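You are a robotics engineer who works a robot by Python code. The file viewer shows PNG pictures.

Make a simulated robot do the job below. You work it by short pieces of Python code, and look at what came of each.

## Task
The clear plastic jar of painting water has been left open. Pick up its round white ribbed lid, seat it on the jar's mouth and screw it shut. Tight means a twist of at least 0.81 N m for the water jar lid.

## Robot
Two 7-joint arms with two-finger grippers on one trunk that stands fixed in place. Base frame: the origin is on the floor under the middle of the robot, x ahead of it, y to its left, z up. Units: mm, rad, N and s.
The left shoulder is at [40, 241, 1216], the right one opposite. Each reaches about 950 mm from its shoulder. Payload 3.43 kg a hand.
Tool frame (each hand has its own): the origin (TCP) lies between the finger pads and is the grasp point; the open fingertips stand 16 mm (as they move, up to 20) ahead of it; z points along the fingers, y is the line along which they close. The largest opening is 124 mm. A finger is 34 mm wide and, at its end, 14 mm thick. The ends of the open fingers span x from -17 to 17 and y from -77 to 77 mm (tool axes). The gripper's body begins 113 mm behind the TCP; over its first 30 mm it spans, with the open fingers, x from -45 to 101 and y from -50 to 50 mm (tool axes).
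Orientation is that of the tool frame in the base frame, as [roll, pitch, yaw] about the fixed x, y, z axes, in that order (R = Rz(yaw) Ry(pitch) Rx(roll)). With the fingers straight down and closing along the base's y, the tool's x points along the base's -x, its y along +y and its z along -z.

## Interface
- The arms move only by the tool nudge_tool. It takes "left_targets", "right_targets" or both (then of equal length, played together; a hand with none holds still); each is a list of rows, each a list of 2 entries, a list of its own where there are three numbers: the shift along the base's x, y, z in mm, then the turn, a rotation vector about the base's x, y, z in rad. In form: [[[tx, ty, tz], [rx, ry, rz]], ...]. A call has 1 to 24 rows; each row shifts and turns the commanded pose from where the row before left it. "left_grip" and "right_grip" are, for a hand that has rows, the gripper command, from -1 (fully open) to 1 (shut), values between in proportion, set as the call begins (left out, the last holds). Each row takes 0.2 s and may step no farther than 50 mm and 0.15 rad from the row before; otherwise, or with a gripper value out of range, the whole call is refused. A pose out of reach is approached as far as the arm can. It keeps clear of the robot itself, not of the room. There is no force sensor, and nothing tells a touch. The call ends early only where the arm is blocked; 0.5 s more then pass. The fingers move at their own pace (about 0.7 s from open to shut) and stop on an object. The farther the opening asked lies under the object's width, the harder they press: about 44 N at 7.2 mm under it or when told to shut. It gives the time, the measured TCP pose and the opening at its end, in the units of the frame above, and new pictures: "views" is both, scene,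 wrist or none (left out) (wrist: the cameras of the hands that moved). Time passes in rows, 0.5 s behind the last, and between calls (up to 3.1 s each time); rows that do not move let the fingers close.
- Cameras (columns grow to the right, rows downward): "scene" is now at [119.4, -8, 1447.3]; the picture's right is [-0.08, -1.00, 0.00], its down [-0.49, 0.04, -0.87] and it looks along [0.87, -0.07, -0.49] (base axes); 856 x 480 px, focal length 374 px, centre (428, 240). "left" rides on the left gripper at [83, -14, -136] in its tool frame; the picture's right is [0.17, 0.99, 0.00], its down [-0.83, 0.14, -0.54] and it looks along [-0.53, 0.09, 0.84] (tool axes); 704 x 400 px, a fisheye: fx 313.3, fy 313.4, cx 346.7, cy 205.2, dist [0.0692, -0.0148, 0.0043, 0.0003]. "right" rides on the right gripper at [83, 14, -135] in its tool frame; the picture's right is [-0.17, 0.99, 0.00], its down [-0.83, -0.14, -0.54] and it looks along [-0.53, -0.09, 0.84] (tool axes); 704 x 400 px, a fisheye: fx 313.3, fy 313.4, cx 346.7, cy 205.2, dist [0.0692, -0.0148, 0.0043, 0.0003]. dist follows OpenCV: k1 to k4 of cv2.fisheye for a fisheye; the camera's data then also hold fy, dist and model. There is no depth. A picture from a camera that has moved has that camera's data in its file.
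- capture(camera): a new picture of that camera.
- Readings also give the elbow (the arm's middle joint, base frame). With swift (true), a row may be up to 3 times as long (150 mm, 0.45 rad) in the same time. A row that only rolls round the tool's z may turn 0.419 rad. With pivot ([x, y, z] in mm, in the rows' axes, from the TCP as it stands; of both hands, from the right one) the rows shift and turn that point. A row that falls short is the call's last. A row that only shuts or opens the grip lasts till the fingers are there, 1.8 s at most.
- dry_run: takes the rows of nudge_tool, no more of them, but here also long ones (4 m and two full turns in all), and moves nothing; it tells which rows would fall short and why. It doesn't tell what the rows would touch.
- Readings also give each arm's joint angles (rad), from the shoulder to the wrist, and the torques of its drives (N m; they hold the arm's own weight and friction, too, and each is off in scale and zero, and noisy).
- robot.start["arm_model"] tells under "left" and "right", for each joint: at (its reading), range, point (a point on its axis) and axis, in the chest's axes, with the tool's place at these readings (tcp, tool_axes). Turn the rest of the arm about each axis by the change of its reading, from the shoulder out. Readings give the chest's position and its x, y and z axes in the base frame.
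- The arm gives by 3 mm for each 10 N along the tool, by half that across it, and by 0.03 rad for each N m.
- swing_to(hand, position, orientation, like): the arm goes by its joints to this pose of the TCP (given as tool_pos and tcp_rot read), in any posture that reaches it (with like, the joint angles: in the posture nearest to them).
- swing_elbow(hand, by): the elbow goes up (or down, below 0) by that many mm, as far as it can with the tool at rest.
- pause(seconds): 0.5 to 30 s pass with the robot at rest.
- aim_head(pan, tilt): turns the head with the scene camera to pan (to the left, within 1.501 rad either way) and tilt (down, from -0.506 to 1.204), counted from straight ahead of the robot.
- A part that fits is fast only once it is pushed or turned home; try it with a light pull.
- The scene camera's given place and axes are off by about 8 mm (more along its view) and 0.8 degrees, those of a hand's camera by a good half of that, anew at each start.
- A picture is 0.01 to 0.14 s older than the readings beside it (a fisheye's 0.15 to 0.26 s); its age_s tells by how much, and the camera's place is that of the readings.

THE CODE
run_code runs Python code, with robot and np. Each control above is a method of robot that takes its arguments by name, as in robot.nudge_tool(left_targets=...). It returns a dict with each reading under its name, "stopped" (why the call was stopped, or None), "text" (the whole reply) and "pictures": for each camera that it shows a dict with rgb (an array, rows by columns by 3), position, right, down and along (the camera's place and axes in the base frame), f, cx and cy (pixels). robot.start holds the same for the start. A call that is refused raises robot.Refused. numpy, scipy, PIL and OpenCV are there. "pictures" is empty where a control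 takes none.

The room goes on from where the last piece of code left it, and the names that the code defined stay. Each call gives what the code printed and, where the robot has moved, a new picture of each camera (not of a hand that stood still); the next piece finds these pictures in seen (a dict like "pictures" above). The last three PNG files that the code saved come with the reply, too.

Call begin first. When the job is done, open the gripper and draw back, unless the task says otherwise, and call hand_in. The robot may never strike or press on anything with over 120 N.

Request:
begin()

```text
The code runs in /workdir/runs/start0.
t: 0.0
left_tool_pos: [341.2, 237.5, 1214.9]
left_tcp_rot: [-3.14, 0.0, -2.994]
left_grip_width: 124.3
left_joint angles: [2.114, 0.988, -1.405, 2.154, -1.88, 2.424, -2.623]
left_joint torques: [12.88, -4.93, 7.33, -5.05, 0.21, 0.05, 0.11]
left_elbow: [232.7, 530.5, 1339.1]
right_tool_pos: [326.4, -93.6, 1204.2]
right_tcp_rot: [3.141, 0.001, -2.995]
right_grip_width: 123.8
right_joint angles: [2.033, 0.583, -1.323, 2.114, -1.751, 2.211, -2.428]
right_joint torques: [16.21, -0.48, 8.62, -5.74, 0.06, -0.03, -0.12]
right_elbow: [324.6, -418.7, 1363.7]
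chest position: [-0.8, -0.5, 1216.4]
chest axes: [[1.0, 0.0, 0.0], [0.0, 1.0, 0.0], [0.0, 0.0, 1.0]]
head pan, tilt: [-0.08, 0.517]
at 0 s; pictures: scene, right, left
```

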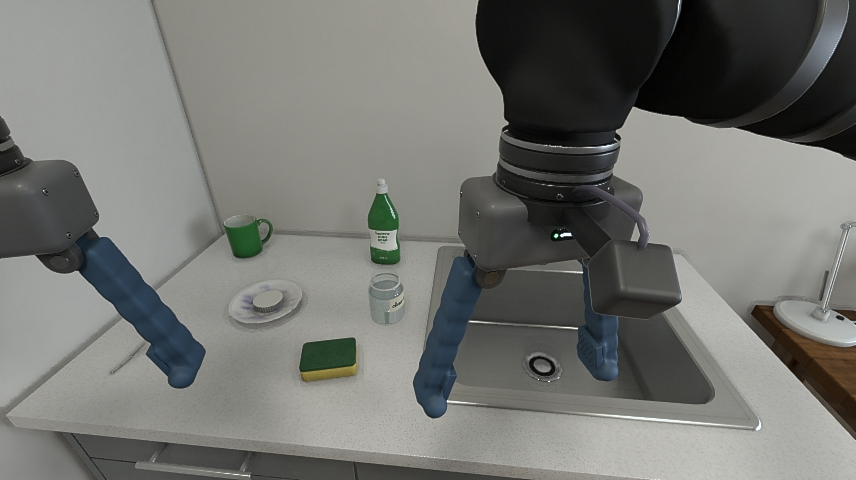

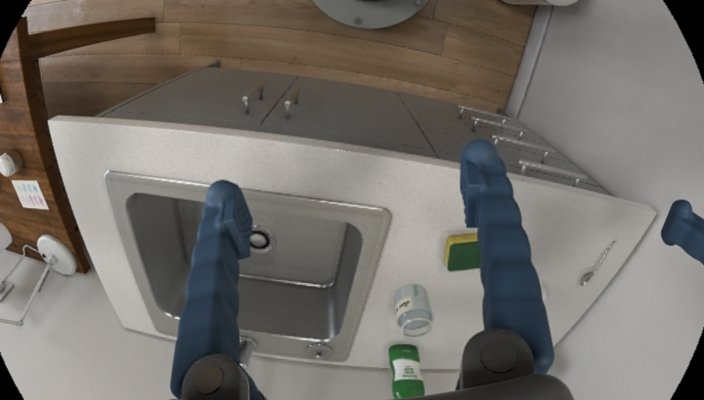

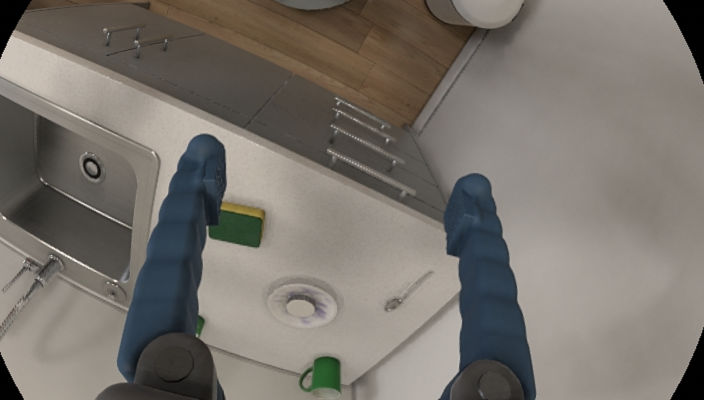

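```python
import numpy as np, cv2, json
from PIL import Image
from scipy.spatial.transform import Rotation as Rot
S=robot.start
print(S.keys())
for k,p in S['pictures'].items():
    print(k,{kk:(vv if kk!='rgb' else vv.shape) for kk,vv in p.items()})
print(S['arm_model'])
def crop(p,box,sc,name):
    im=Image.fromarray(np.asarray(p['rgb']).astype('uint8')).crop(box)
    im=im.resize((im.width*sc,im.height*sc),Image.BICUBIC); im.save(name)
crop(S['pictures']['scene'],(200,160,460,400),4,'a.png')
crop(S['pictures']['left'],(240,250,380,360),6,'b.png')
crop(S['pictures']['right'],(360,260,480,360),6,'c.png')
```

```text
dict_keys(['stopped', 'text', 't', 'left_tool_pos', 'left_tcp_rot', 'left_grip_width', 'left_joint angles', 'left_joint torques', 'left_elbow', 'right_tool_pos', 'right_tcp_rot', 'right_grip_width', 'right_joint angles', 'right_joint torques', 'right_elbow', 'chest position', 'chest axes', 'head pan, tilt', 'pictures', 'arm_model'])
scene {'position': array([ 119.4,   -8. , 1447.3]), 'right': array([-0.0807, -0.9967,  0.    ]), 'down': array([-0.4921,  0.0398, -0.8697]), 'along': array([ 0.8668, -0.0702, -0.4937]), 'f': 374.0, 'cx': 428.0, 'cy': 240.0, 'age_s': 0.054, 'rgb': (480, 856, 3)}
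right {'position': array([ 242.2,  -93. , 1340.5]), 'right': array([0.0197, 0.9998, 0.0011]), 'down': array([ 0.8418, -0.0172,  0.5396]), 'along': array([ 0.5395, -0.0097, -0.8419]), 'f': 313.3, 'cx': 346.7, 'cy': 205.2, 'fy': 313.4, 'dist': array([ 0.0692, -0.0148,  0.0043,  0.0003]), 'model': 'fisheye', 'age_s': 0.171, 'rgb': (400, 704, 3)}
left {'position': array([ 261.3,  212.1, 1350.4]), 'right': array([-3.095e-01,  9.509e-01, -9.000e-04]), 'down': array([0.8004, 0.261 , 0.5397]), 'along': array([ 0.5135,  0.1664, -0.8418]), 'f': 313.3, 'cx': 346.7, 'cy': 205.2, 'fy': 313.4, 'dist': array([ 0.0692, -0.0148,  0.0043,  0.0003]), 'model': 'fisheye', 'age_s': 0.215, 'rgb': (400, 704, 3)}
{'left': {'at': [2.11342, 0.98768, -1.40516, 2.15409, -1.87989, 2.42374, -2.62393], 'range': [[-1.15192, 2.96706], [-0.40143, 2.56563], [-2.56563, 2.56563], [0.03491, 2.51327], [-2.86234, 2.86234], [-2.86234, 2.86234], [-3.00197, 3.00197]], 'point': [[40.0, 168.3, 0.0], [40.0, 241.2, 0.0], [91.8, 333.0, 31.2], [232.1, 530.0, 121.8], [282.5, 445.3, 172.6], [340.8, 238.7, 244.2], [340.8, 238.6, 189.2]], 'axis': [[0.0, -1.0, 0.0], [-0.5164, 0.0, 0.8564], [-0.4715, -0.8348, -0.2843], [0.6272, -0.0908, -0.7736], [-0.2577, 0.9131, -0.3161], [0.3122, 0.8086, 0.4987], [0.0003, 0.0017, 1.0]], 'slides': [False, False, False, False, False, False, False], 'tcp': [340.7, 238.3, -0.8], 'tool_axes': [[-0.9889, -0.1484, 0.0005], [-0.1484, 0.9889, -0.0016], [-0.0003, -0.0017, -1.0]]}, 'right': {'at': [2.03383, 0.58346, -1.32209, 2.11447, -1.75039, 2.21186, -2.42793], 'range': [[-1.15192, 2.96706], [-0.40143, 2.56563], [-2.56563, 2.56563], [0.03491, 2.51327], [-2.86234, 2.86234], [-2.86234, 2.86234], [-3.00197, 3.00197]], 'point': [[40.0, -168.4, 0.0], [40.0, -241.3, 0.0], [122.0, -301.8, 41.0], [325.0,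 -417.8, 150.9], [343.3, -315.4, 189.5], [327.1, -94.3, 234.7], [327.1, -94.2, 179.7]], 'axis': [[0.0, -1.0, 0.0], [0.4467, 0.0, -0.8947], [0.7467, -0.5509, 0.3728], [-0.5543, -0.2054, 0.8066], [-0.0714, 0.9772, 0.1998], [-0.6565, 0.5658, -0.4989], [-0.0008, 0.0014, -1.0]], 'slides': [False, False, False, False, False, False, False], 'tcp': [326.9, -93.9, -10.3], 'tool_axes': [[-0.9893, -0.1456, 0.0005], [-0.1456, 0.9893, 0.0015], [-0.0008, 0.0014, -1.0]]}}
at 0 s; pictures: a.png, b.png, c.png
```

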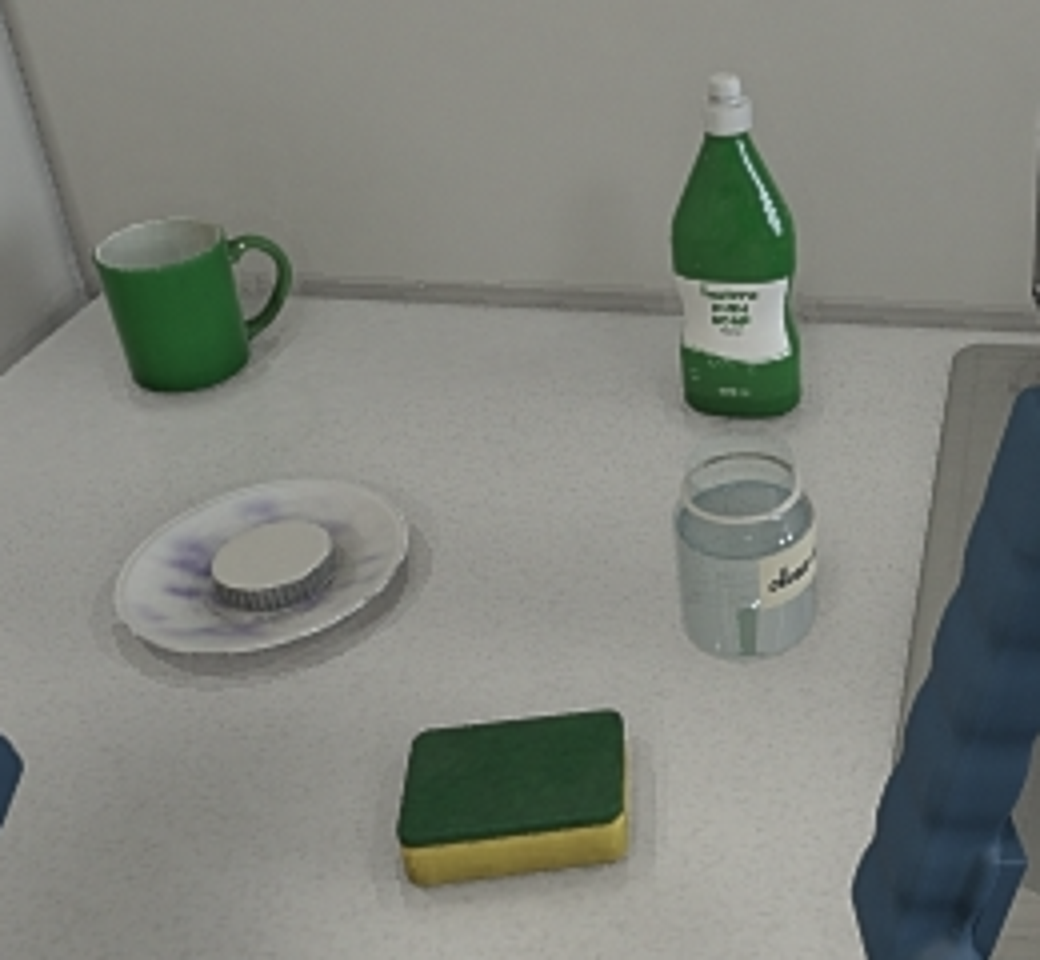

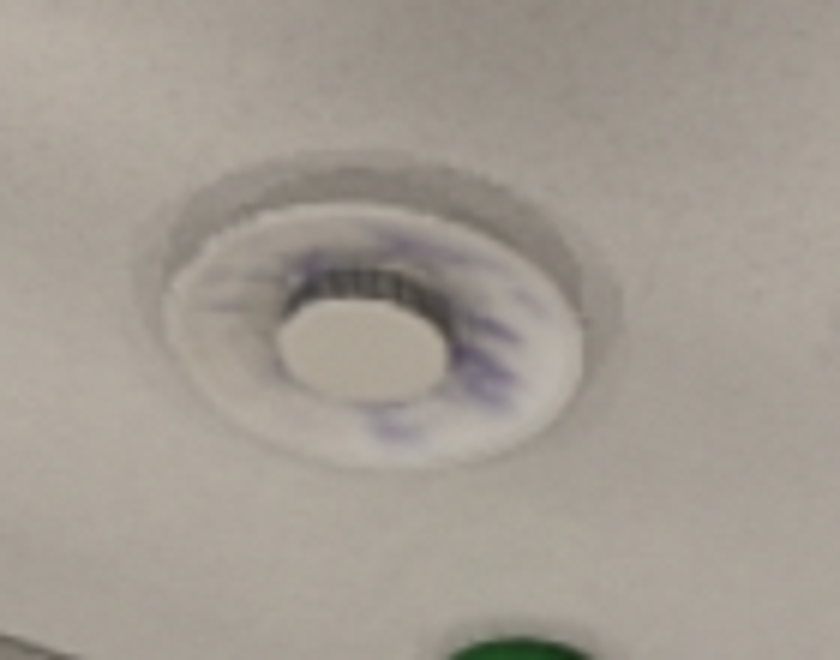

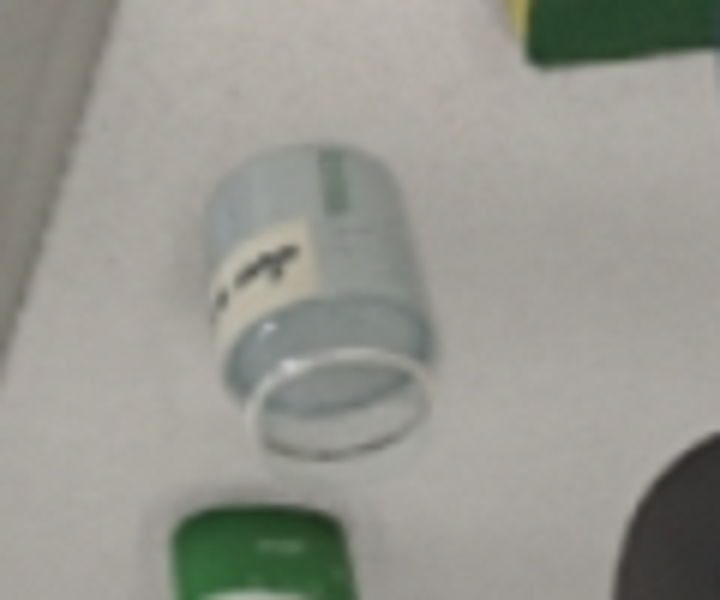

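```python
def ray(p,u,v):
    x=(u-p['cx'])/p['f']; y=(v-p['cy'])/p.get('fy',p['f'])
    if p.get('model')=='fisheye':
        td=np.hypot(x,y); k=p['dist']; t=td
        for _ in range(20):
            f=t*(1+k[0]*t**2+k[1]*t**4+k[2]*t**6+k[3]*t**8)-td
            d=1+3*k[0]*t**2+5*k[1]*t**4+7*k[2]*t**6+9*k[3]*t**8
            t-=f/d
        s=np.sin(t)/max(td,1e-9); c=np.array([x*s,y*s,np.cos(t)])
    else:
        c=np.array([x,y,1.]); c/=np.linalg.norm(c)
    d=c[0]*np.array(p['right'])+c[1]*np.array(p['down'])+c[2]*np.array(p['along'])
    return np.array(p['position'],float), d/np.linalg.norm(d)
def proj(p,P):
    P=np.atleast_2d(P)-np.array(p['position'])
    c=np.stack([P@np.array(p['right']),P@np.array(p['down']),P@np.array(p['along'])],1)
    if p.get('model')=='fisheye':
        r=np.hypot(c[:,0],c[:,1]); t=np.arctan2(r,c[:,2]); k=p['dist']
        td=t*(1+k[0]*t**2+k[1]*t**4+k[2]*t**6+k[3]*t**8)
        s=td/np.maximum(r,1e-9)
        return np.stack([p['cx']+p['f']*c[:,0]*s,p['cy']+p['fy']*c[:,1]*s],1)
    return np.stack([p['cx']+p['f']*c[:,0]/c[:,2],p['cy']+p['f']*c[:,1]/c[:,2]],1)
def tri(obs):
    A=np.zeros((3,3));b=np.zeros(3);rs=[ray(*o) for o in obs]
    for o,d in rs:
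        M=np.eye(3)-np.outer(d,d);A+=M;b+=M@o
    P=np.linalg.solve(A,b)
    return P.round(1),[round(float(np.linalg.norm(np.cross(P-o,d))),1) for o,d in rs]
def onz(p,u,v,z):
    o,d=ray(p,u,v);return (o+d*(z-o[2])/d[2]).round(1)
P0=S['pictures']
print('lid top',tri([(P0['scene'],200+272/4,160+556/4),(P0['left'],240+364/6,250+351/6)]))
print('jar mouth',tri([(P0['scene'],200+742/4,160+486/4),(P0['right'],360+340/6,260+405/6)]))
print('drain',tri([(P0['scene'],541,365),(P0['right'],259,240),(P0['left'],92,168)]))
print('sponge corner',tri([(P0['scene'],200+622/4,160+818/4),(P0['right'],449,246)]))
print('spoon end',tri([(P0['scene'],111,373),(P0['right'],615,241),(P0['left'],432,271)]))
print('counter corner',tri([(P0['scene'],7,416),(P0['right'],657,209)]))
```

```text
lid top (array([774.7, 280.3, 945.6]), [0.1, 0.1])
jar mouth (array([ 737.1,   28.1, 1000.1]), [2.7, 2.7])
drain (array([ 716.3, -320. ,  755.7]), [3.4, 3.5, 1.4])
sponge corner (array([598.3,  82.8, 925.3]), [0.0, 0.0])
spoon end (array([626.6, 513. , 910.4]), [4.8, 2.2, 2.8])
counter corner (array([558.9, 643.5, 894.1]), [4.2, 4.2])
at 0 s; pictures: none, as the robot has not moved
```

```python
last=dict(S)
def Rof(r,h): return Rot.from_euler('xyz',r[h+'_tcp_rot'])
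def pos(r,h): return np.array(r[h+'_tool_pos'],float)
def Rdown(yaw):  # yaw 0: tool x = -base x
    return Rot.from_euler('z',yaw)*Rot.from_matrix(np.diag([-1.,1,-1]))
def rows_to(h,P=None,R=None,step=30,rstep=0.12,n=None):
    d=np.zeros(3) if P is None else np.array(P,float)-pos(last,h)
    w=np.zeros(3) if R is None else (R*Rof(last,h).inv()).as_rotvec()
    if n is None: n=int(max(1,np.ceil(np.linalg.norm(d)/step),np.ceil(np.linalg.norm(w)/rstep)))
    return [[(d/n).tolist(),(w/n).tolist()] for _ in range(n)]
def show(r,hs=('left','right')):
    for h in hs:
        print(h,'t',r['t'],r[h+'_tool_pos'],r[h+'_tcp_rot'],'w',r[h+'_grip_width'],'\n   q',r[h+'_joint angles'],'\n   tau',r[h+'_joint torques'],'elbow',r[h+'_elbow'])
    if r.get('stopped'): print('STOPPED',r['stopped'])
def run(h,rows,grip=None,views=None):
    global last
    for i in range(0,len(rows),24):
        kw={h+'_targets':rows[i:i+24]}
        if grip is not None: kw[h+'_grip']=grip
        if views and i+24>=len(rows): kw['views']=views
        r=robot.nudge_tool(**kw); last=r
        if r['stopped']: print('STOPPED',r['stopped']); break
    return r
def go(h,P=None,R=None,grip=None,views=None,**k):
    return run(h,rows_to(h,P,R,**k),grip,views)
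r=go('right',[400,-330,1220]); 
r=go('left',[720,280,1120],Rdown(0)); show(r)
print(r['text'])
```

```text
left t 4.5 [562.9, 263.0, 1160.5] [-3.139, -0.001, -3.08] w 124.3 
   q [2.302, 0.649, -2.189, 1.487, -1.573, 1.829, -3.014] 
   tau [19.52, -4.27, 8.21, -5.17, 0.2, -0.02, 0.15] elbow [281.2, 440.2, 1407.6]
right t 4.5 [380.3, -264.9, 1217.0] [3.141, 0.001, -2.995] w 123.8 
   q [2.553, 0.962, -2.014, 2.037, -1.639, 2.094, -3.011] 
   tau [12.21, -6.47, 8.41, -6.55, -0.01, -0.03, -0.15] elbow [180.0, -523.5, 1399.9]
t: 4.5
left_tool_pos: [562.9, 263.0, 1160.5]
left_tcp_rot: [-3.139, -0.001, -3.08]
left_grip_width: 124.3
left_joint angles: [2.302, 0.649, -2.189, 1.487, -1.573, 1.829, -3.014]
left_joint torques: [19.52, -4.27, 8.21, -5.17, 0.2, -0.02, 0.15]
left_elbow: [281.2, 440.2, 1407.6]
left hand out of reach, approached as far as the arm can: row 9 (row 9: joint 7 at its end (1 is at the shoulder); short by 23.0 mm and 0.017 rad)
right_tool_pos: [380.3, -264.9, 1217.0]
right_tcp_rot: [3.141, 0.001, -2.995]
right_grip_width: 123.8
right_joint angles: [2.553, 0.962, -2.014, 2.037, -1.639, 2.094, -3.011]
right_joint torques: [12.21, -6.47, 8.41, -6.55, -0.01, -0.03, -0.15]
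right_elbow: [180.0, -523.5, 1399.9]
left joints allow a turn about the tool's z of: [0.0, -5.934]
chest position: [-0.9, -0.6, 1216.4]
chest axes: [[1.0, 0.0, 0.0001], [0.0, 1.0, 0.0001], [-0.0001, -0.0001, 1.0]]
head pan, tilt: [-0.08, 0.517]
at 5 s; pictures: scene, right, left
```

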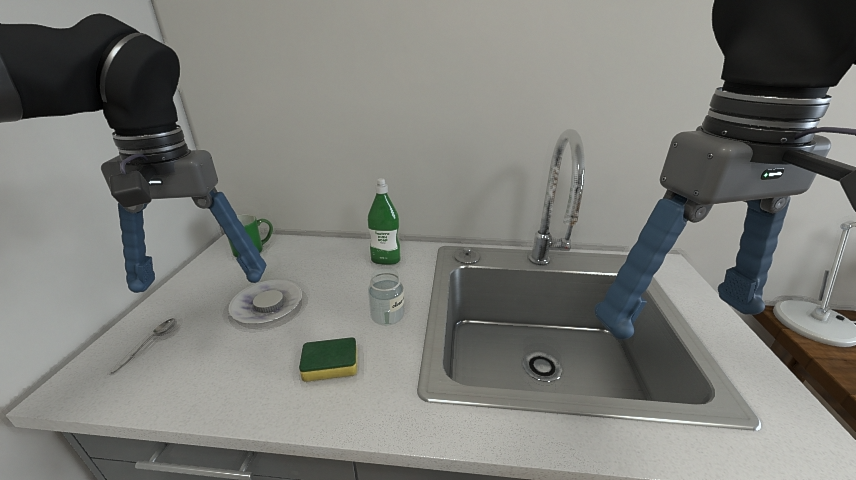

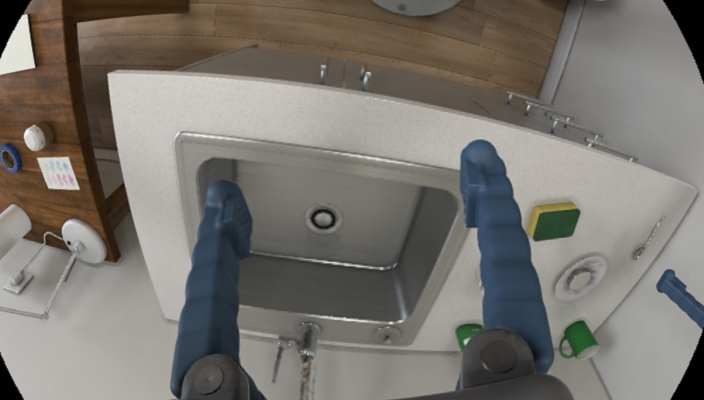

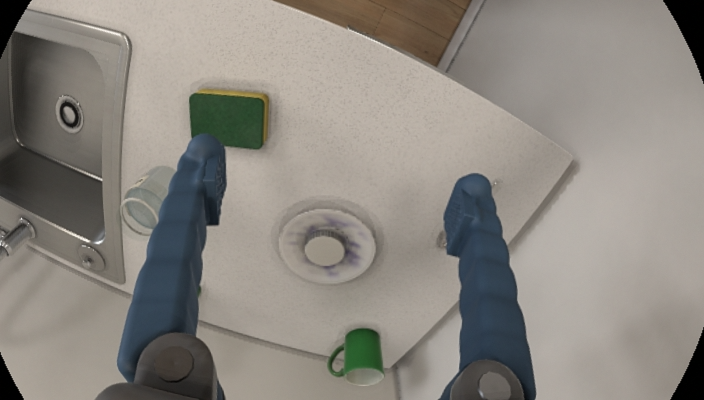

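```python
AM=S['arm_model']; CH=np.array(S['chest position'])
def fk(h,q,full=False):
    m=AM[h]; T=np.eye(4); pts=[]
    for i in range(7):
        a=np.array(m['axis'][i]);a=a/np.linalg.norm(a);p=np.array(m['point'][i])
        pts.append(T[:3,:3]@p+T[:3,3]+CH)
        R=Rot.from_rotvec(a*(q[i]-m['at'][i])).as_matrix()
        M=np.eye(4);M[:3,:3]=R;M[:3,3]=p-R@p;T=T@M
    P=T[:3,:3]@np.array(m['tcp'])+T[:3,3]+CH
    R=Rot.from_matrix(T[:3,:3]@np.array(m['tool_axes']).T)
    return (P,R,np.array(pts)) if full else (P,R)
for h in('left','right'):
    P,R=fk(h,last[h+'_joint angles']);print(P,R.as_euler('xyz'))
imgs={}
imgs['s1']=seen['scene']; imgs['l1']=seen['left']; imgs['r1']=seen['right']
print('lid top',tri([(P0['scene'],200+272/4,160+556/4),(P0['left'],240+364/6,250+351/6),(seen['left'],324,250)]))
rows=rows_to('left',[765,280,1070],Rdown(0.9))
print(robot.dry_run(left_targets=rows)['text'])
```

```text
[ 562.48917614  263.08435898 1160.70911975] [-3.13799413e+00 -1.70991239e-03 -3.07803277e+00]
[ 379.3496466  -265.25161809 1217.30250768] [ 3.14025773e+00 -2.12437997e-03 -2.99441529e+00]
lid top (array([782.2, 281.3, 941.3]), [2.3, 1.2, 3.1])
left hand would fall short: row 7, 8 (row 7: joint 7 at its end (1 is at the shoulder); short by 8.0 mm and 0.035 rad; no clear posture reaches the last pose from here; it does with the tool turned by [-0.332, -0.419, 0.0] rad about the base axes)
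at 5 s; pictures: scene
```

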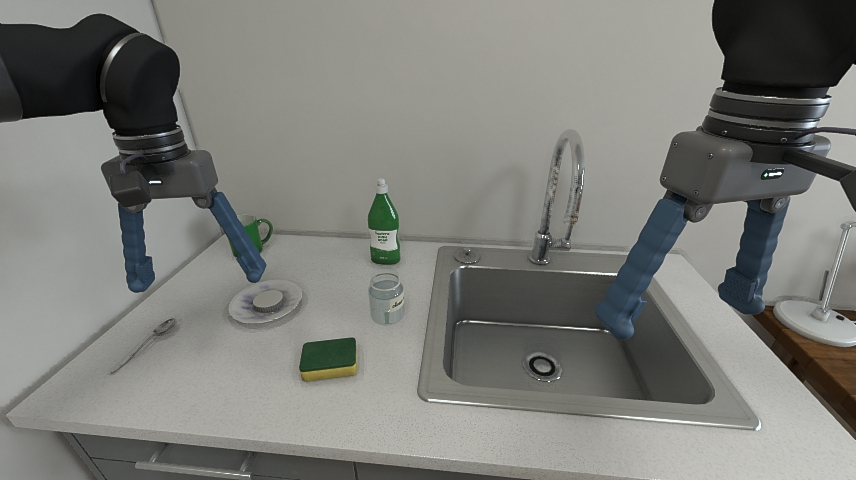

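```python
def roll_rows(ang,axis=(0,0,1),step=0.14):
    n=int(np.ceil(abs(ang)/step)); a=np.array(axis,float)
    return [[[0,0,0],(a*ang/n).tolist()] for _ in range(n)]
def Rlean(yaw,lean,az=0.):  # fingers lean toward azimuth az by angle lean
    return Rot.from_rotvec(lean*np.array([np.sin(az),-np.cos(az),0]))*Rdown(yaw)
r=run('left',roll_rows(1.5,step=0.25)); 
r=go('left',[680,280,1080],Rlean(1.57,0.25),views='wrist'); show(r,['left']); imgs['l2']=r['pictures']['left']
rows=rows_to('left',[770,280,1040],Rlean(np.pi,0.33))
print(robot.dry_run(left_targets=rows)['text'])
Image.fromarray(imgs['l2']['rgb']).save('a.png')
```

```text
left t 7.9 [680.9, 279.7, 1079.5] [-2.896, -0.003, -1.571] w 124.3 
   q [2.061, 0.62, -2.131, 1.323, -1.677, 1.454, -1.396] 
   tau [21.54, -3.2, 9.22, -4.48, -0.04, -0.26, 0.17] elbow [324.1, 434.3, 1349.7]
every row is in reach
at 8 s; pictures: scene, left, a.png
```

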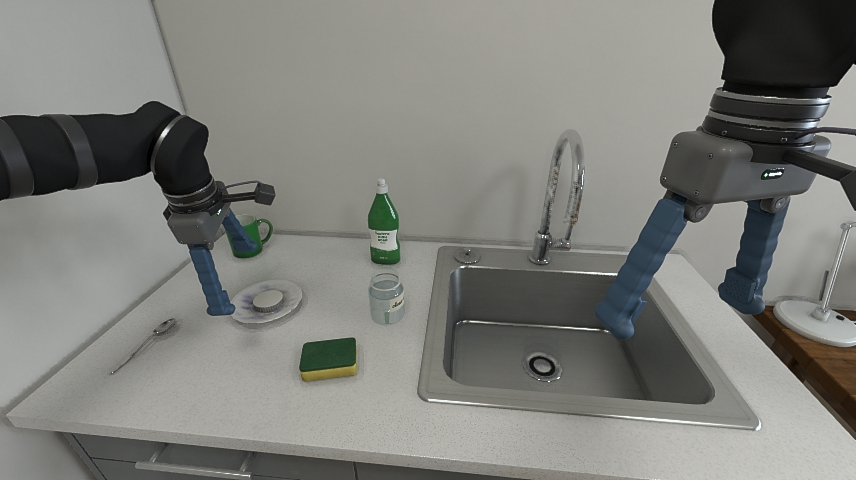

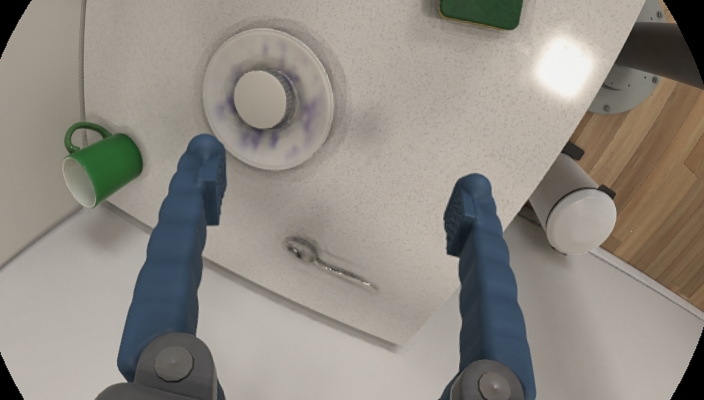

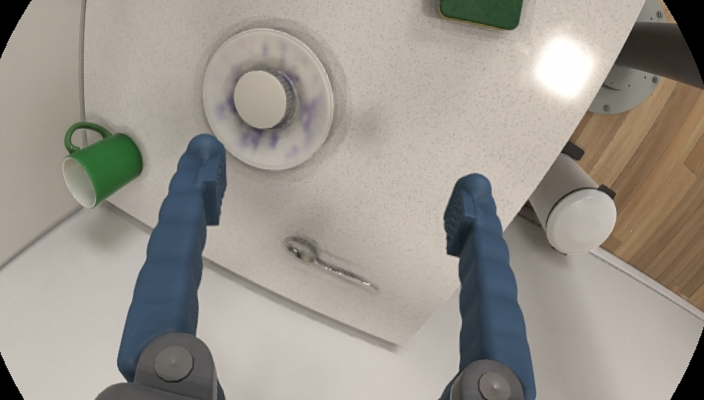

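```python
def snap(name,cam='left'):
    global last
    r=robot.pause(seconds=0.5); last=r
    c=robot.capture(camera=cam); p=dict(c['pictures'][cam]); 
    if cam!='scene': p['tcp']=pos(r,cam); p['R']=Rof(r,cam)
    imgs[name]=p; return p
p=snap('l2')
r=go('left',[770,280,1010],Rlean(np.pi,0.33)); show(r,['left']); snap('l3')
r=go('left',[740,200,1080],Rlean(np.pi*1.25,0.33)); snap('l4')
r=go('left',[700,50,1090],Rlean(np.pi*1.25,0.3)); snap('l5')
r=go('left',[735,40,1070],Rlean(np.pi,0.33)); snap('l6'); show(r,['left'])
Image.fromarray(imgs['l3']['rgb']).save('a.png');Image.fromarray(imgs['l4']['rgb']).save('b.png');Image.fromarray(imgs['l5']['rgb']).save('c.png')
```

```text
left t 11.8 [771.0, 277.3, 1009.4] [-3.139, -0.329, 0.005] w 124.3 
   q [1.806, 0.454, -2.046, 0.927, -1.684, 1.314, 0.07] 
   tau [25.54, -1.27, 7.26, -4.2, -0.01, -0.37, 0.12] elbow [373.4, 378.8, 1284.4]
left t 18.9 [734.5, 40.0, 1069.5] [3.14, -0.334, -0.002] w 124.3 
   q [1.908, 0.087, -2.019, 0.937, -1.7, 1.438, 0.38] 
   tau [24.99, 1.69, 7.32, -5.07, -0.14, -0.4, 0.18] elbow [393.0, 245.9, 1324.0]
at 19 s; pictures: scene, left, a.png, b.png, c.png
```

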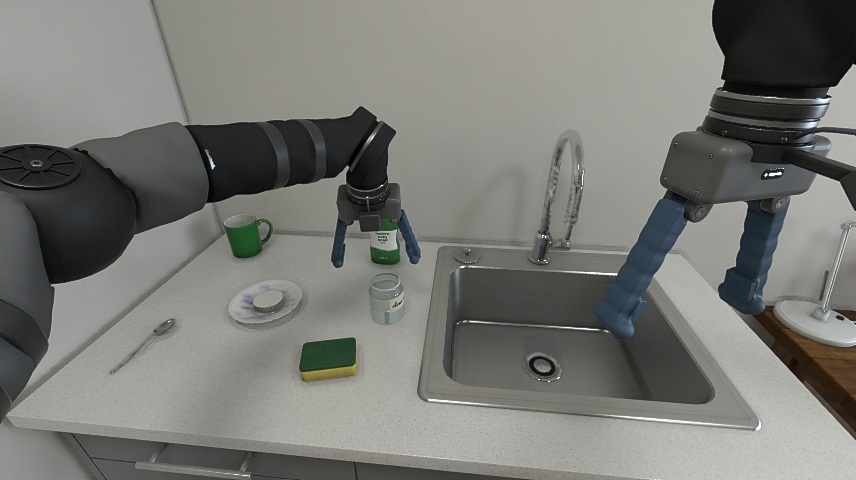

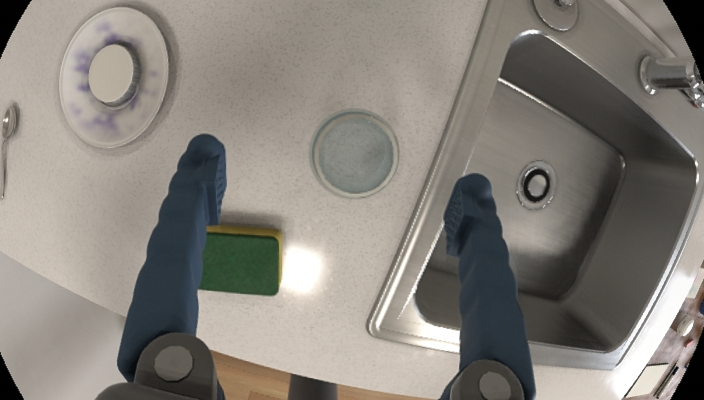

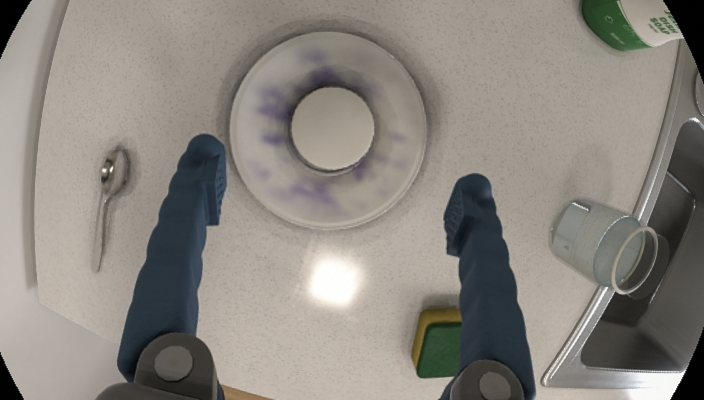

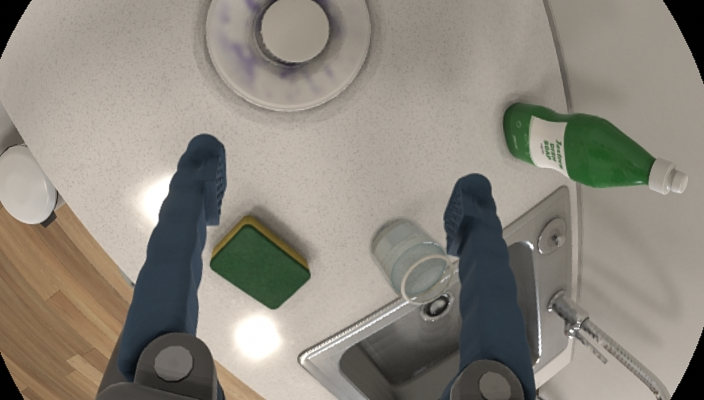

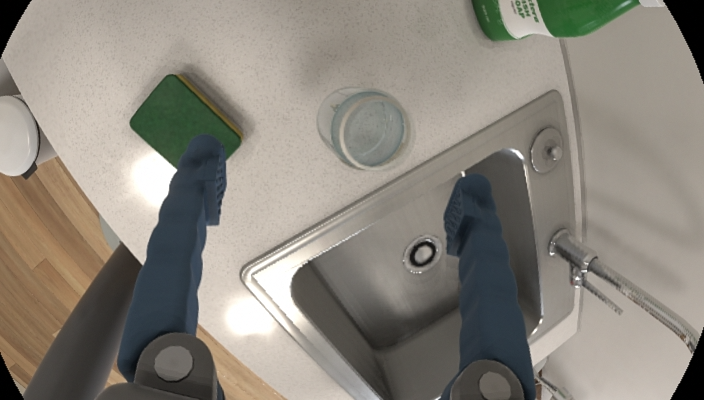

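```python
def cropc(p,c,hw,sc,gain=1.0):
    a=np.asarray(p['rgb']); u,v=int(c[0]),int(c[1])
    im=Image.fromarray(a).crop((u-hw,v-hw,u+hw,v+hw)).resize((2*hw*sc,2*hw*sc),Image.BICUBIC)
    a=np.asarray(im).astype(float); m=np.median(a); a=np.clip((a-m)*gain+140,0,255) if gain!=1 else a
    return a.astype('uint8')
def save(name,L,cols=2):
    while len(L)%cols: L=L+[np.zeros_like(L[0])]
    Image.fromarray(np.vstack([np.hstack(L[i:i+cols]) for i in range(0,len(L),cols)])).save(name)
save('a.png',[cropc(imgs['l3'],(608,250),70,5,2.5),cropc(imgs['l4'],(415,265),70,5,2.5),cropc(imgs['l5'],(365,128),70,5,2.5),cropc(imgs['l6'],(355,152),70,5,2.5)])
save('b.png',[cropc(imgs['l2'],(268,100),70,5,2),cropc(imgs['l3'],(332,130),70,5,2),cropc(imgs['l6'],(115,75),70,5,2),cropc(imgs['l1'],(326,245),70,5,2)])
```

```text
at 19 s; pictures: a.png, b.png
```

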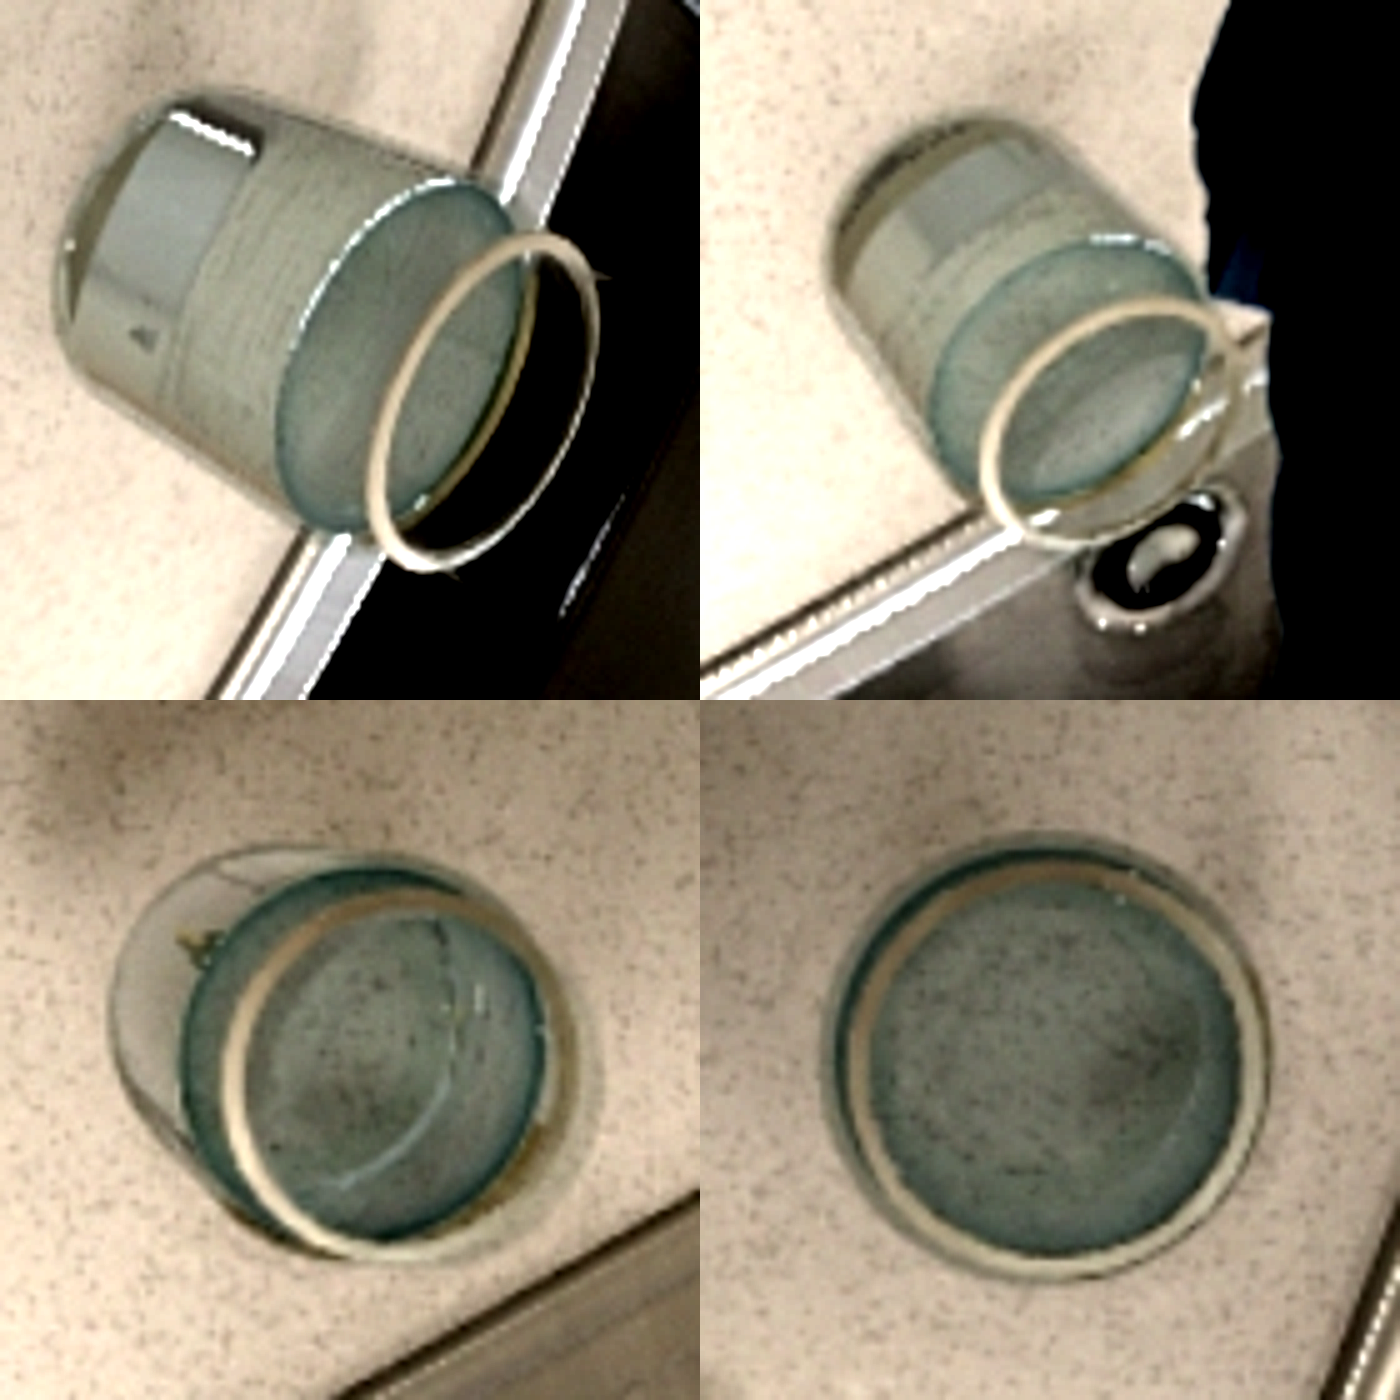

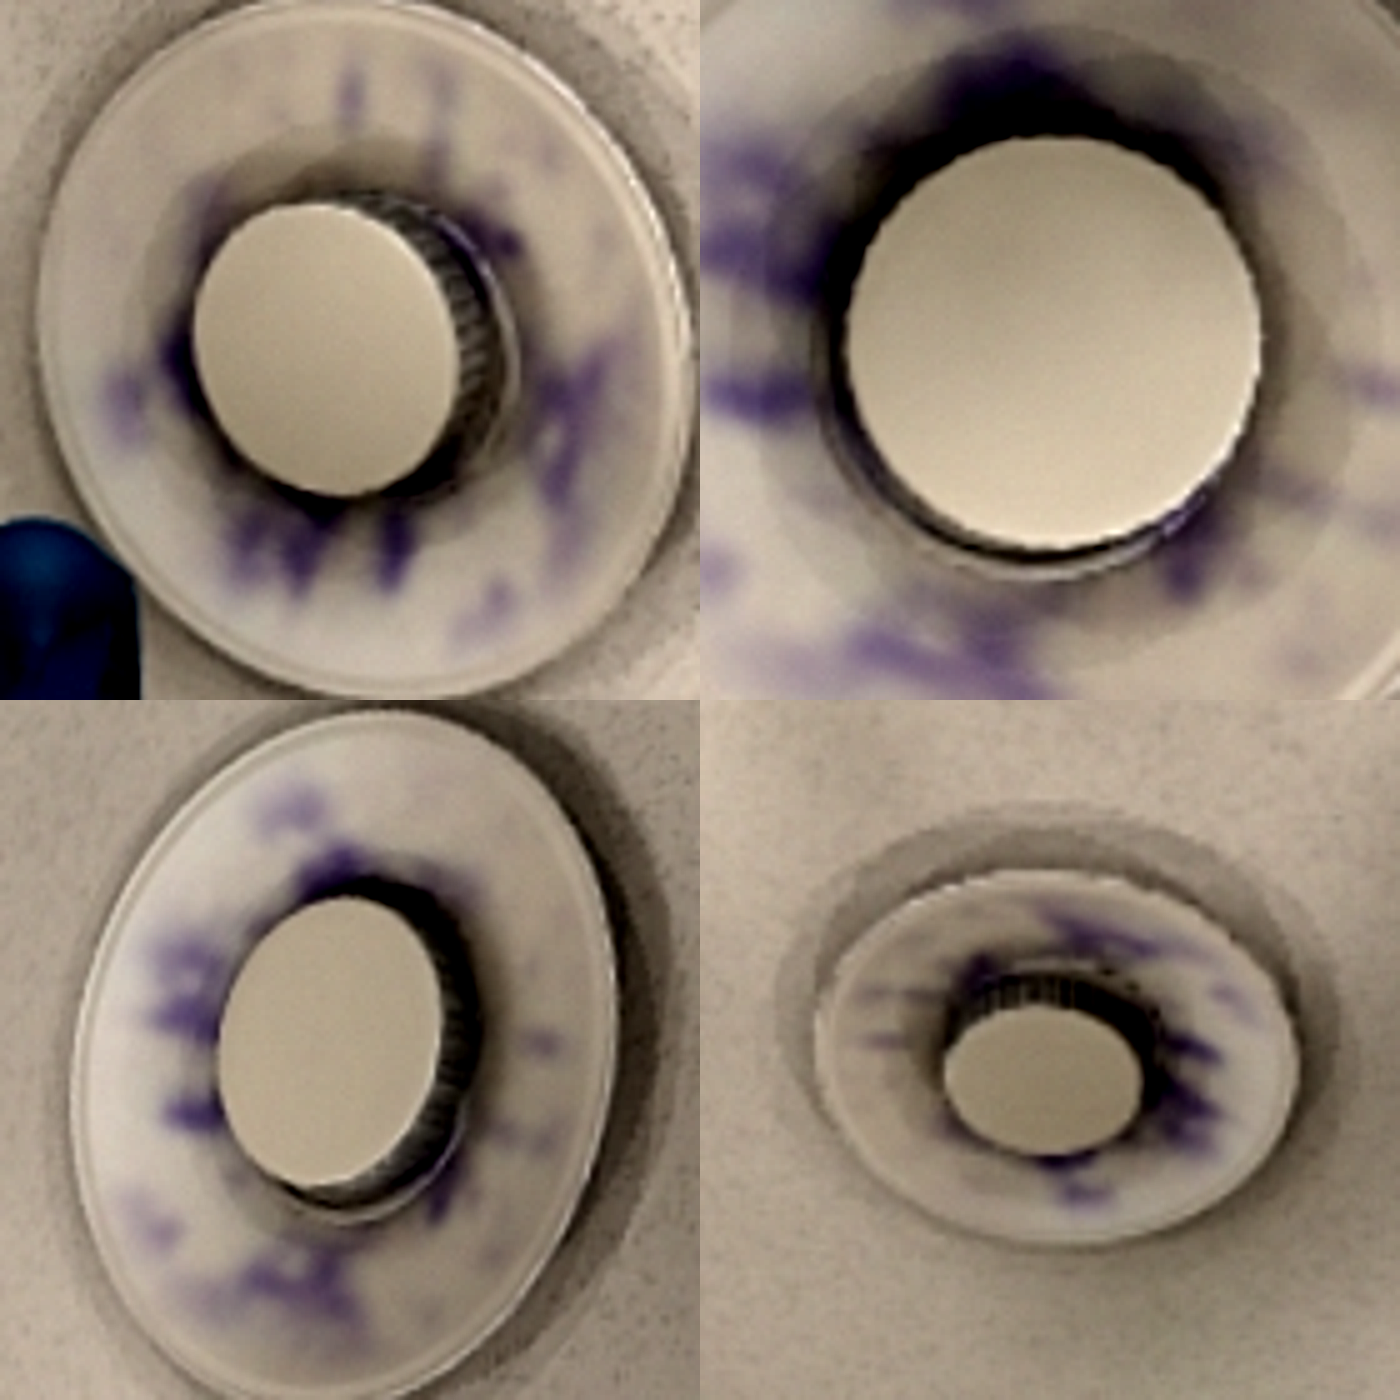

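```python
from scipy.optimize import least_squares
def corr(p,x):
    # x: 3 shift (camera axes), 3 rot (camera axes)
    C=np.stack([p['right'],p['down'],p['along']],1)
    U,_,Vt=np.linalg.svd(C);C=U@Vt
    q=dict(p);q['position']=np.array(p['position'])+C@x[:3]
    C2=C@Rot.from_rotvec(x[3:6]).as_matrix();q['right'],q['down'],q['along']=C2.T
    return q
def rays(p,UV):
    UV=np.atleast_2d(UV);x=(UV[:,0]-p['cx'])/p['f']; y=(UV[:,1]-p['cy'])/p.get('fy',p['f'])
    if p.get('model')=='fisheye':
        td=np.hypot(x,y); k=p['dist']; t=td.copy()
        for _ in range(8):
            t-=(t*(1+k[0]*t**2+k[1]*t**4+k[2]*t**6+k[3]*t**8)-td)/(1+3*k[0]*t**2+5*k[1]*t**4+7*k[2]*t**6+9*k[3]*t**8)
        s=np.sin(t)/np.maximum(td,1e-9); c=np.stack([x*s,y*s,np.cos(t)],1)
    else:
        c=np.stack([x,y,np.ones_like(x)],1); c/=np.linalg.norm(c,axis=1)[:,None]
    return c@np.stack([p['right'],p['down'],p['along']])
def onzs(p,UV,z):
    d=rays(p,UV);o=np.array(p['position']);return o+d*((z-o[2])/d[:,2])[:,None]
def ortho(p,z,x0,x1,y0,y1,res=0.8,gray=True):
    xs=np.arange(x1,x0,-res);ys=np.arange(y1,y0,-res)
    X,Y=np.meshgrid(xs,ys,indexing='ij')
    uv=proj(p,np.stack([X.ravel(),Y.ravel(),np.full(X.size,z)],1)).astype('float32')
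    a=np.asarray(p['rgb'])
    if gray: a=cv2.cvtColor(a,cv2.COLOR_RGB2GRAY).astype('float32')
    return cv2.remap(a,uv[:,0].reshape(X.shape),uv[:,1].reshape(X.shape),cv2.INTER_CUBIC),X,Y
def matches(pa,pb,z,sr=14,hw=20,res=0.8,thr=0.45,box=(540,980,-60,520)):
    A,X,Y=ortho(pa,z,*box,res);B,_,_=ortho(pb,z,*box,res)
    def hp(A):
        L=cv2.GaussianBlur(A,(0,0),3);return cv2.GaussianBlur(A,(0,0),0.7)-L,L
    Ah,Al=hp(A);Bh,Bl=hp(B);out=[]
    for i in range(hw+sr,A.shape[0]-hw-sr,24):
        for j in range(hw+sr,A.shape[1]-hw-sr,24):
            t=Ah[i-hw:i+hw,j-hw:j+hw];l=Al[i-hw:i+hw,j-hw:j+hw];lb=Bl[i-hw:i+hw,j-hw:j+hw]
            if l.min()<110 or l.std()>8 or lb.min()<110 or lb.std()>8: continue
            c=cv2.matchTemplate(Bh[i-hw-sr:i+hw+sr,j-hw-sr:j+hw+sr],t,cv2.TM_CCOEFF_NORMED)
            a,b=np.unravel_index(c.argmax(),c.shape)
            if c[a,b]<thr or min(a,b)==0 or max(a,b)==2*sr: continue
            da=0.5*(c[a-1,b]-c[a+1,b])/(c[a-1,b]-2*c[a,b]+c[a+1,b]);db=0.5*(c[a,b-1]-c[a,b+1])/(c[a,b-1]-2*c[a,b]+c[a,b+1])
            Pa=np.array([X[i,j],Y[i,j],z]);Pb=Pa-res*np.array([a+da-sr,b+db-sr,0])
            if np.hypot(Pa[0]-782,Pa[1]-281)<100 or np.hypot(Pa[0]-737,Pa[1]-28)<60: continue
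            out.append([*proj(pa,Pa)[0],*proj(pb,Pb)[0],c[a,b],*(Pb-Pa)[:2]])
    return np.array(out)
names=['l1','l2','l3','l4','l5','l6']
for z in (900,910,920):
    M=matches(imgs['l3'],imgs['l6'],z); print(z,len(M), np.median(M[:,5:],0) if len(M) else '')
    M=matches(imgs['l3'],imgs['l2'],z); print(z,len(M), np.median(M[:,5:],0) if len(M) else '')
```

```text
900 56 [1.30140544 7.75252399]
900 50 [ 7.73736051 -4.16486719]
910 116 [-1.11342498  2.16310259]
910 57 [ 1.8521517  -6.91379733]
920 102 [-2.25254717 -6.20110589]
920 40 [-3.9035641 -9.5378787]
at 19 s; pictures: none, as the robot has not moved
```

```python
import itertools
def calib(names,x0,z0,sr=14,box=(540,980,-60,520),thr=0.45):
    MM={}
    for a,b in itertools.combinations(names,2):
        M=matches(corr(imgs[a],x0),corr(imgs[b],x0),z0,sr=sr,box=box,thr=thr)
        if len(M)>=6: MM[a,b]=M[np.random.permutation(len(M))[:60]]
    def cams(v): return {n:corr(corr(imgs[n],v[:6]),v[7+6*i:13+6*i]) for i,n in enumerate(names)}
    def f(v):
        C=cams(v);r=[]
        for (a,b),M in MM.items():
            r.append(((onzs(C[a],M[:,:2],v[6])-onzs(C[b],M[:,2:4],v[6]))[:,:2]/0.5).ravel())
        r=np.concatenate(r); r=np.sign(r)*np.sqrt(np.log1p(r**2))
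        return np.concatenate([r,v[:3]/4,v[3:6]/0.008,(v[7:].reshape(-1,6)/np.array([.4,.4,.4,.002,.002,.002])).ravel()])
    v=np.concatenate([x0,[z0],np.zeros(6*len(names))])
    s=least_squares(f,v,x_scale=np.concatenate([[1,1,1,.003,.003,.003,1],np.tile([1,1,1,.003,.003,.003],len(names))]))
    cov=np.linalg.inv(s.jac.T@s.jac)
    print({k:len(m) for k,m in MM.items()});print('x',s.x[:7].round(4),'sd',np.sqrt(np.diag(cov))[:7].round(4),'medres',np.median(np.abs(s.fun)));print(s.x[7:].reshape(-1,6).round(4))
    return s.x,cams(s.x)
np.set_printoptions(suppress=True,linewidth=160)
v,C=calib(names,np.zeros(6),912)
v,C=calib(names,v[:6],v[6],sr=6)
XL=v[:6];ZC=v[6]
```

```text
{('l1', 'l2'): 20, ('l1', 'l3'): 60, ('l1', 'l4'): 52, ('l1', 'l6'): 60, ('l2', 'l3'): 53, ('l2', 'l4'): 41, ('l2', 'l5'): 20, ('l2', 'l6'): 60, ('l3', 'l4'): 60, ('l3', 'l5'): 60, ('l3', 'l6'): 60, ('l4', 'l5'): 59, ('l4', 'l6'): 60, ('l5', 'l6'): 59}
x [  3.8691   4.399   -1.4393  -0.0071  -0.001    0.0056 914.0106] sd [0.2718 1.1513 2.0601 0.0009 0.001  0.0016 2.5301] medres 0.14475140066969328
[[ 0.0298 -0.2694  1.0548  0.0025  0.001   0.0008]
 [ 0.2906 -0.2163 -0.7127 -0.0006  0.0016 -0.0014]
 [-0.706  -0.1698  0.9787 -0.0001 -0.0011  0.0002]
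 [ 0.4532 -0.2759 -0.2599 -0.0003 -0.0018  0.0003]
 [ 0.2349  0.6744 -0.3085 -0.0014  0.0006 -0.0009]
 [-0.2636  0.3008 -0.7665 -0.0006 -0.0004  0.0014]]
{('l1', 'l2'): 60, ('l1', 'l3'): 60, ('l1', 'l4'): 60, ('l1', 'l5'): 47, ('l1', 'l6'): 60, ('l2', 'l3'): 60, ('l2', 'l4'): 50, ('l2', 'l5'): 21, ('l2', 'l6'): 60, ('l3', 'l4'): 60, ('l3', 'l5'): 60, ('l3', 'l6'): 60, ('l4', 'l5'): 60, ('l4', 'l6'): 60, ('l5', 'l6'): 60}
x [  3.9677   4.123   -1.0452  -0.0072  -0.0015   0.006  913.4806] sd [0.2619 1.0919 1.9723 0.0009 0.001  0.0016 2.437 ] medres 0.1554671021716603
[[-0.0494 -0.294   1.0883  0.0021  0.0016  0.0008]
 [ 0.3809 -0.1014 -0.8218 -0.0003  0.0012 -0.0012]
 [-0.7358 -0.2396  0.9421 -0.0001 -0.0011  0.0002]
 [ 0.5474 -0.3152 -0.2488 -0.0003 -0.002   0.0002]
 [ 0.2229  0.6683 -0.2701 -0.0014  0.0005 -0.001 ]
 [-0.3261  0.3229 -0.6999 -0.0006 -0.0003  0.0014]]
at 19 s; pictures: none, as the robot has not moved
```

```python
from scipy.ndimage import map_coordinates, gaussian_filter
def circ(c,r,n=90,N=None):
    t=np.linspace(0,2*np.pi,n,endpoint=False);D=np.stack([np.cos(t),np.sin(t),0*t],1)
    if N is not None: D=N.apply(D)
    return np.array(c)+r*D,D
def gray(p): return gaussian_filter(np.asarray(p['rgb']).astype(float)@np.array([.5,.4,.1]),0.6)
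def edges(p,c,r,w=3,mode='out_dark',n=90,N=None,minv=0):
    G=gray(p);P,D=circ(c,r,n,N);ss=np.arange(-w,w+.01,0.1);out=[]
    for Pi,Di in zip(P,D):
        uv=proj(p,Pi+ss[:,None]*Di)
        if uv[:,1].min()<2 or uv[:,1].max()>G.shape[0]-3: continue
        g=map_coordinates(G,[uv[:,1],uv[:,0]],order=3,mode='nearest',prefilter=False)
        s={'out_dark':-np.gradient(g),'out_bright':np.gradient(g),'ridge':g-np.linspace(g[0],g[-1],len(g))}[mode]
        k=s.argmax()
        if 1<k<len(ss)-2 and s[k]>minv: out.append(uv[k])
    return np.array(out)
def fitcirc(cams,c,r,ws=(4,2.5,2),**k):
    for w in ws:
        E=[(p,edges(p,c,r,w,**k)) for p in cams]
        def f(v): return np.concatenate([np.linalg.norm(onzs(p,e,v[2])[:,:2]-v[:2],axis=1)-v[3] for p,e in E if len(e)])
        s=least_squares(f,[*c,r],loss='soft_l1',f_scale=0.3);c,r=s.x[:3],s.x[3]
    print('c',c.round(1),'r',round(r,2),'res',np.median(np.abs(s.fun)).round(2),[len(e) for p,e in E]);return c,r
def over(p,circles,c0,hw,sc,gain=2):
    uv0=proj(p,c0)[0];a=cropc(p,uv0,hw,sc,gain).copy()
    for (c,r,col) in circles:
        uv=(proj(p,circ(c,r,48)[0])-np.array([int(uv0[0])-hw,int(uv0[1])-hw])+0.5)*sc-0.5
        for u in uv: cv2.circle(a,(int(round(u[0])),int(round(u[1]))),1,col,-1)
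    return a
g=tri([(C['l2'],259.5,99.5),(C['l3'],332.5,128.5),(C['l6'],111,73.5)]);print(g)
LC,LR=fitcirc([C[n] for n in('l1','l2','l3','l4','l6')],g[0],29)
g=tri([(C['l3'],635,260),(C['l5'],376,133),(C['l6'],355,156)]);print(g)
JC,JR=fitcirc([C[n] for n in('l3','l4','l5','l6')],g[0],28.5,mode='ridge')
PC,PR=fitcirc([C[n] for n in('l1','l2','l3','l4','l6')],LC-[0,0,3],72)
cl=[(LC,LR,(255,0,0)),(LC-[0,0,15],LR,(0,255,0)),(PC,PR,(0,0,255))]
save('b.png',[over(C[n],cl,LC,70,5) for n in('l1','l2','l3','l6')])
cl=[(JC,JR,(255,0,0)),(JC+[0,0,13],JR-2,(0,255,0)),([*JC[:2],ZC+3],35,(0,0,255))]
save('a.png',[over(C[n],cl,JC-[0,0,20],70,5,1.5) for n in('l3','l4','l5','l6')])
```

```text
(array([801.1, 285.3, 934.6]), [1.8, 0.8, 1.7])
c [800.9 286.1 933.9] r 30.33 res 0.15 [90, 90, 90, 70, 90]
(array([ 748.7,   28.6, 1000.3]), [0.3, 0.4, 0.5])
c [ 748.5   28.4 1001.6] r 28.86 res 0.11 [90, 81, 76, 90]
c [797.1 285.8 932.9] r 71.95 res 0.48 [37, 64, 72, 51, 78]
at 19 s; pictures: b.png, a.png
```

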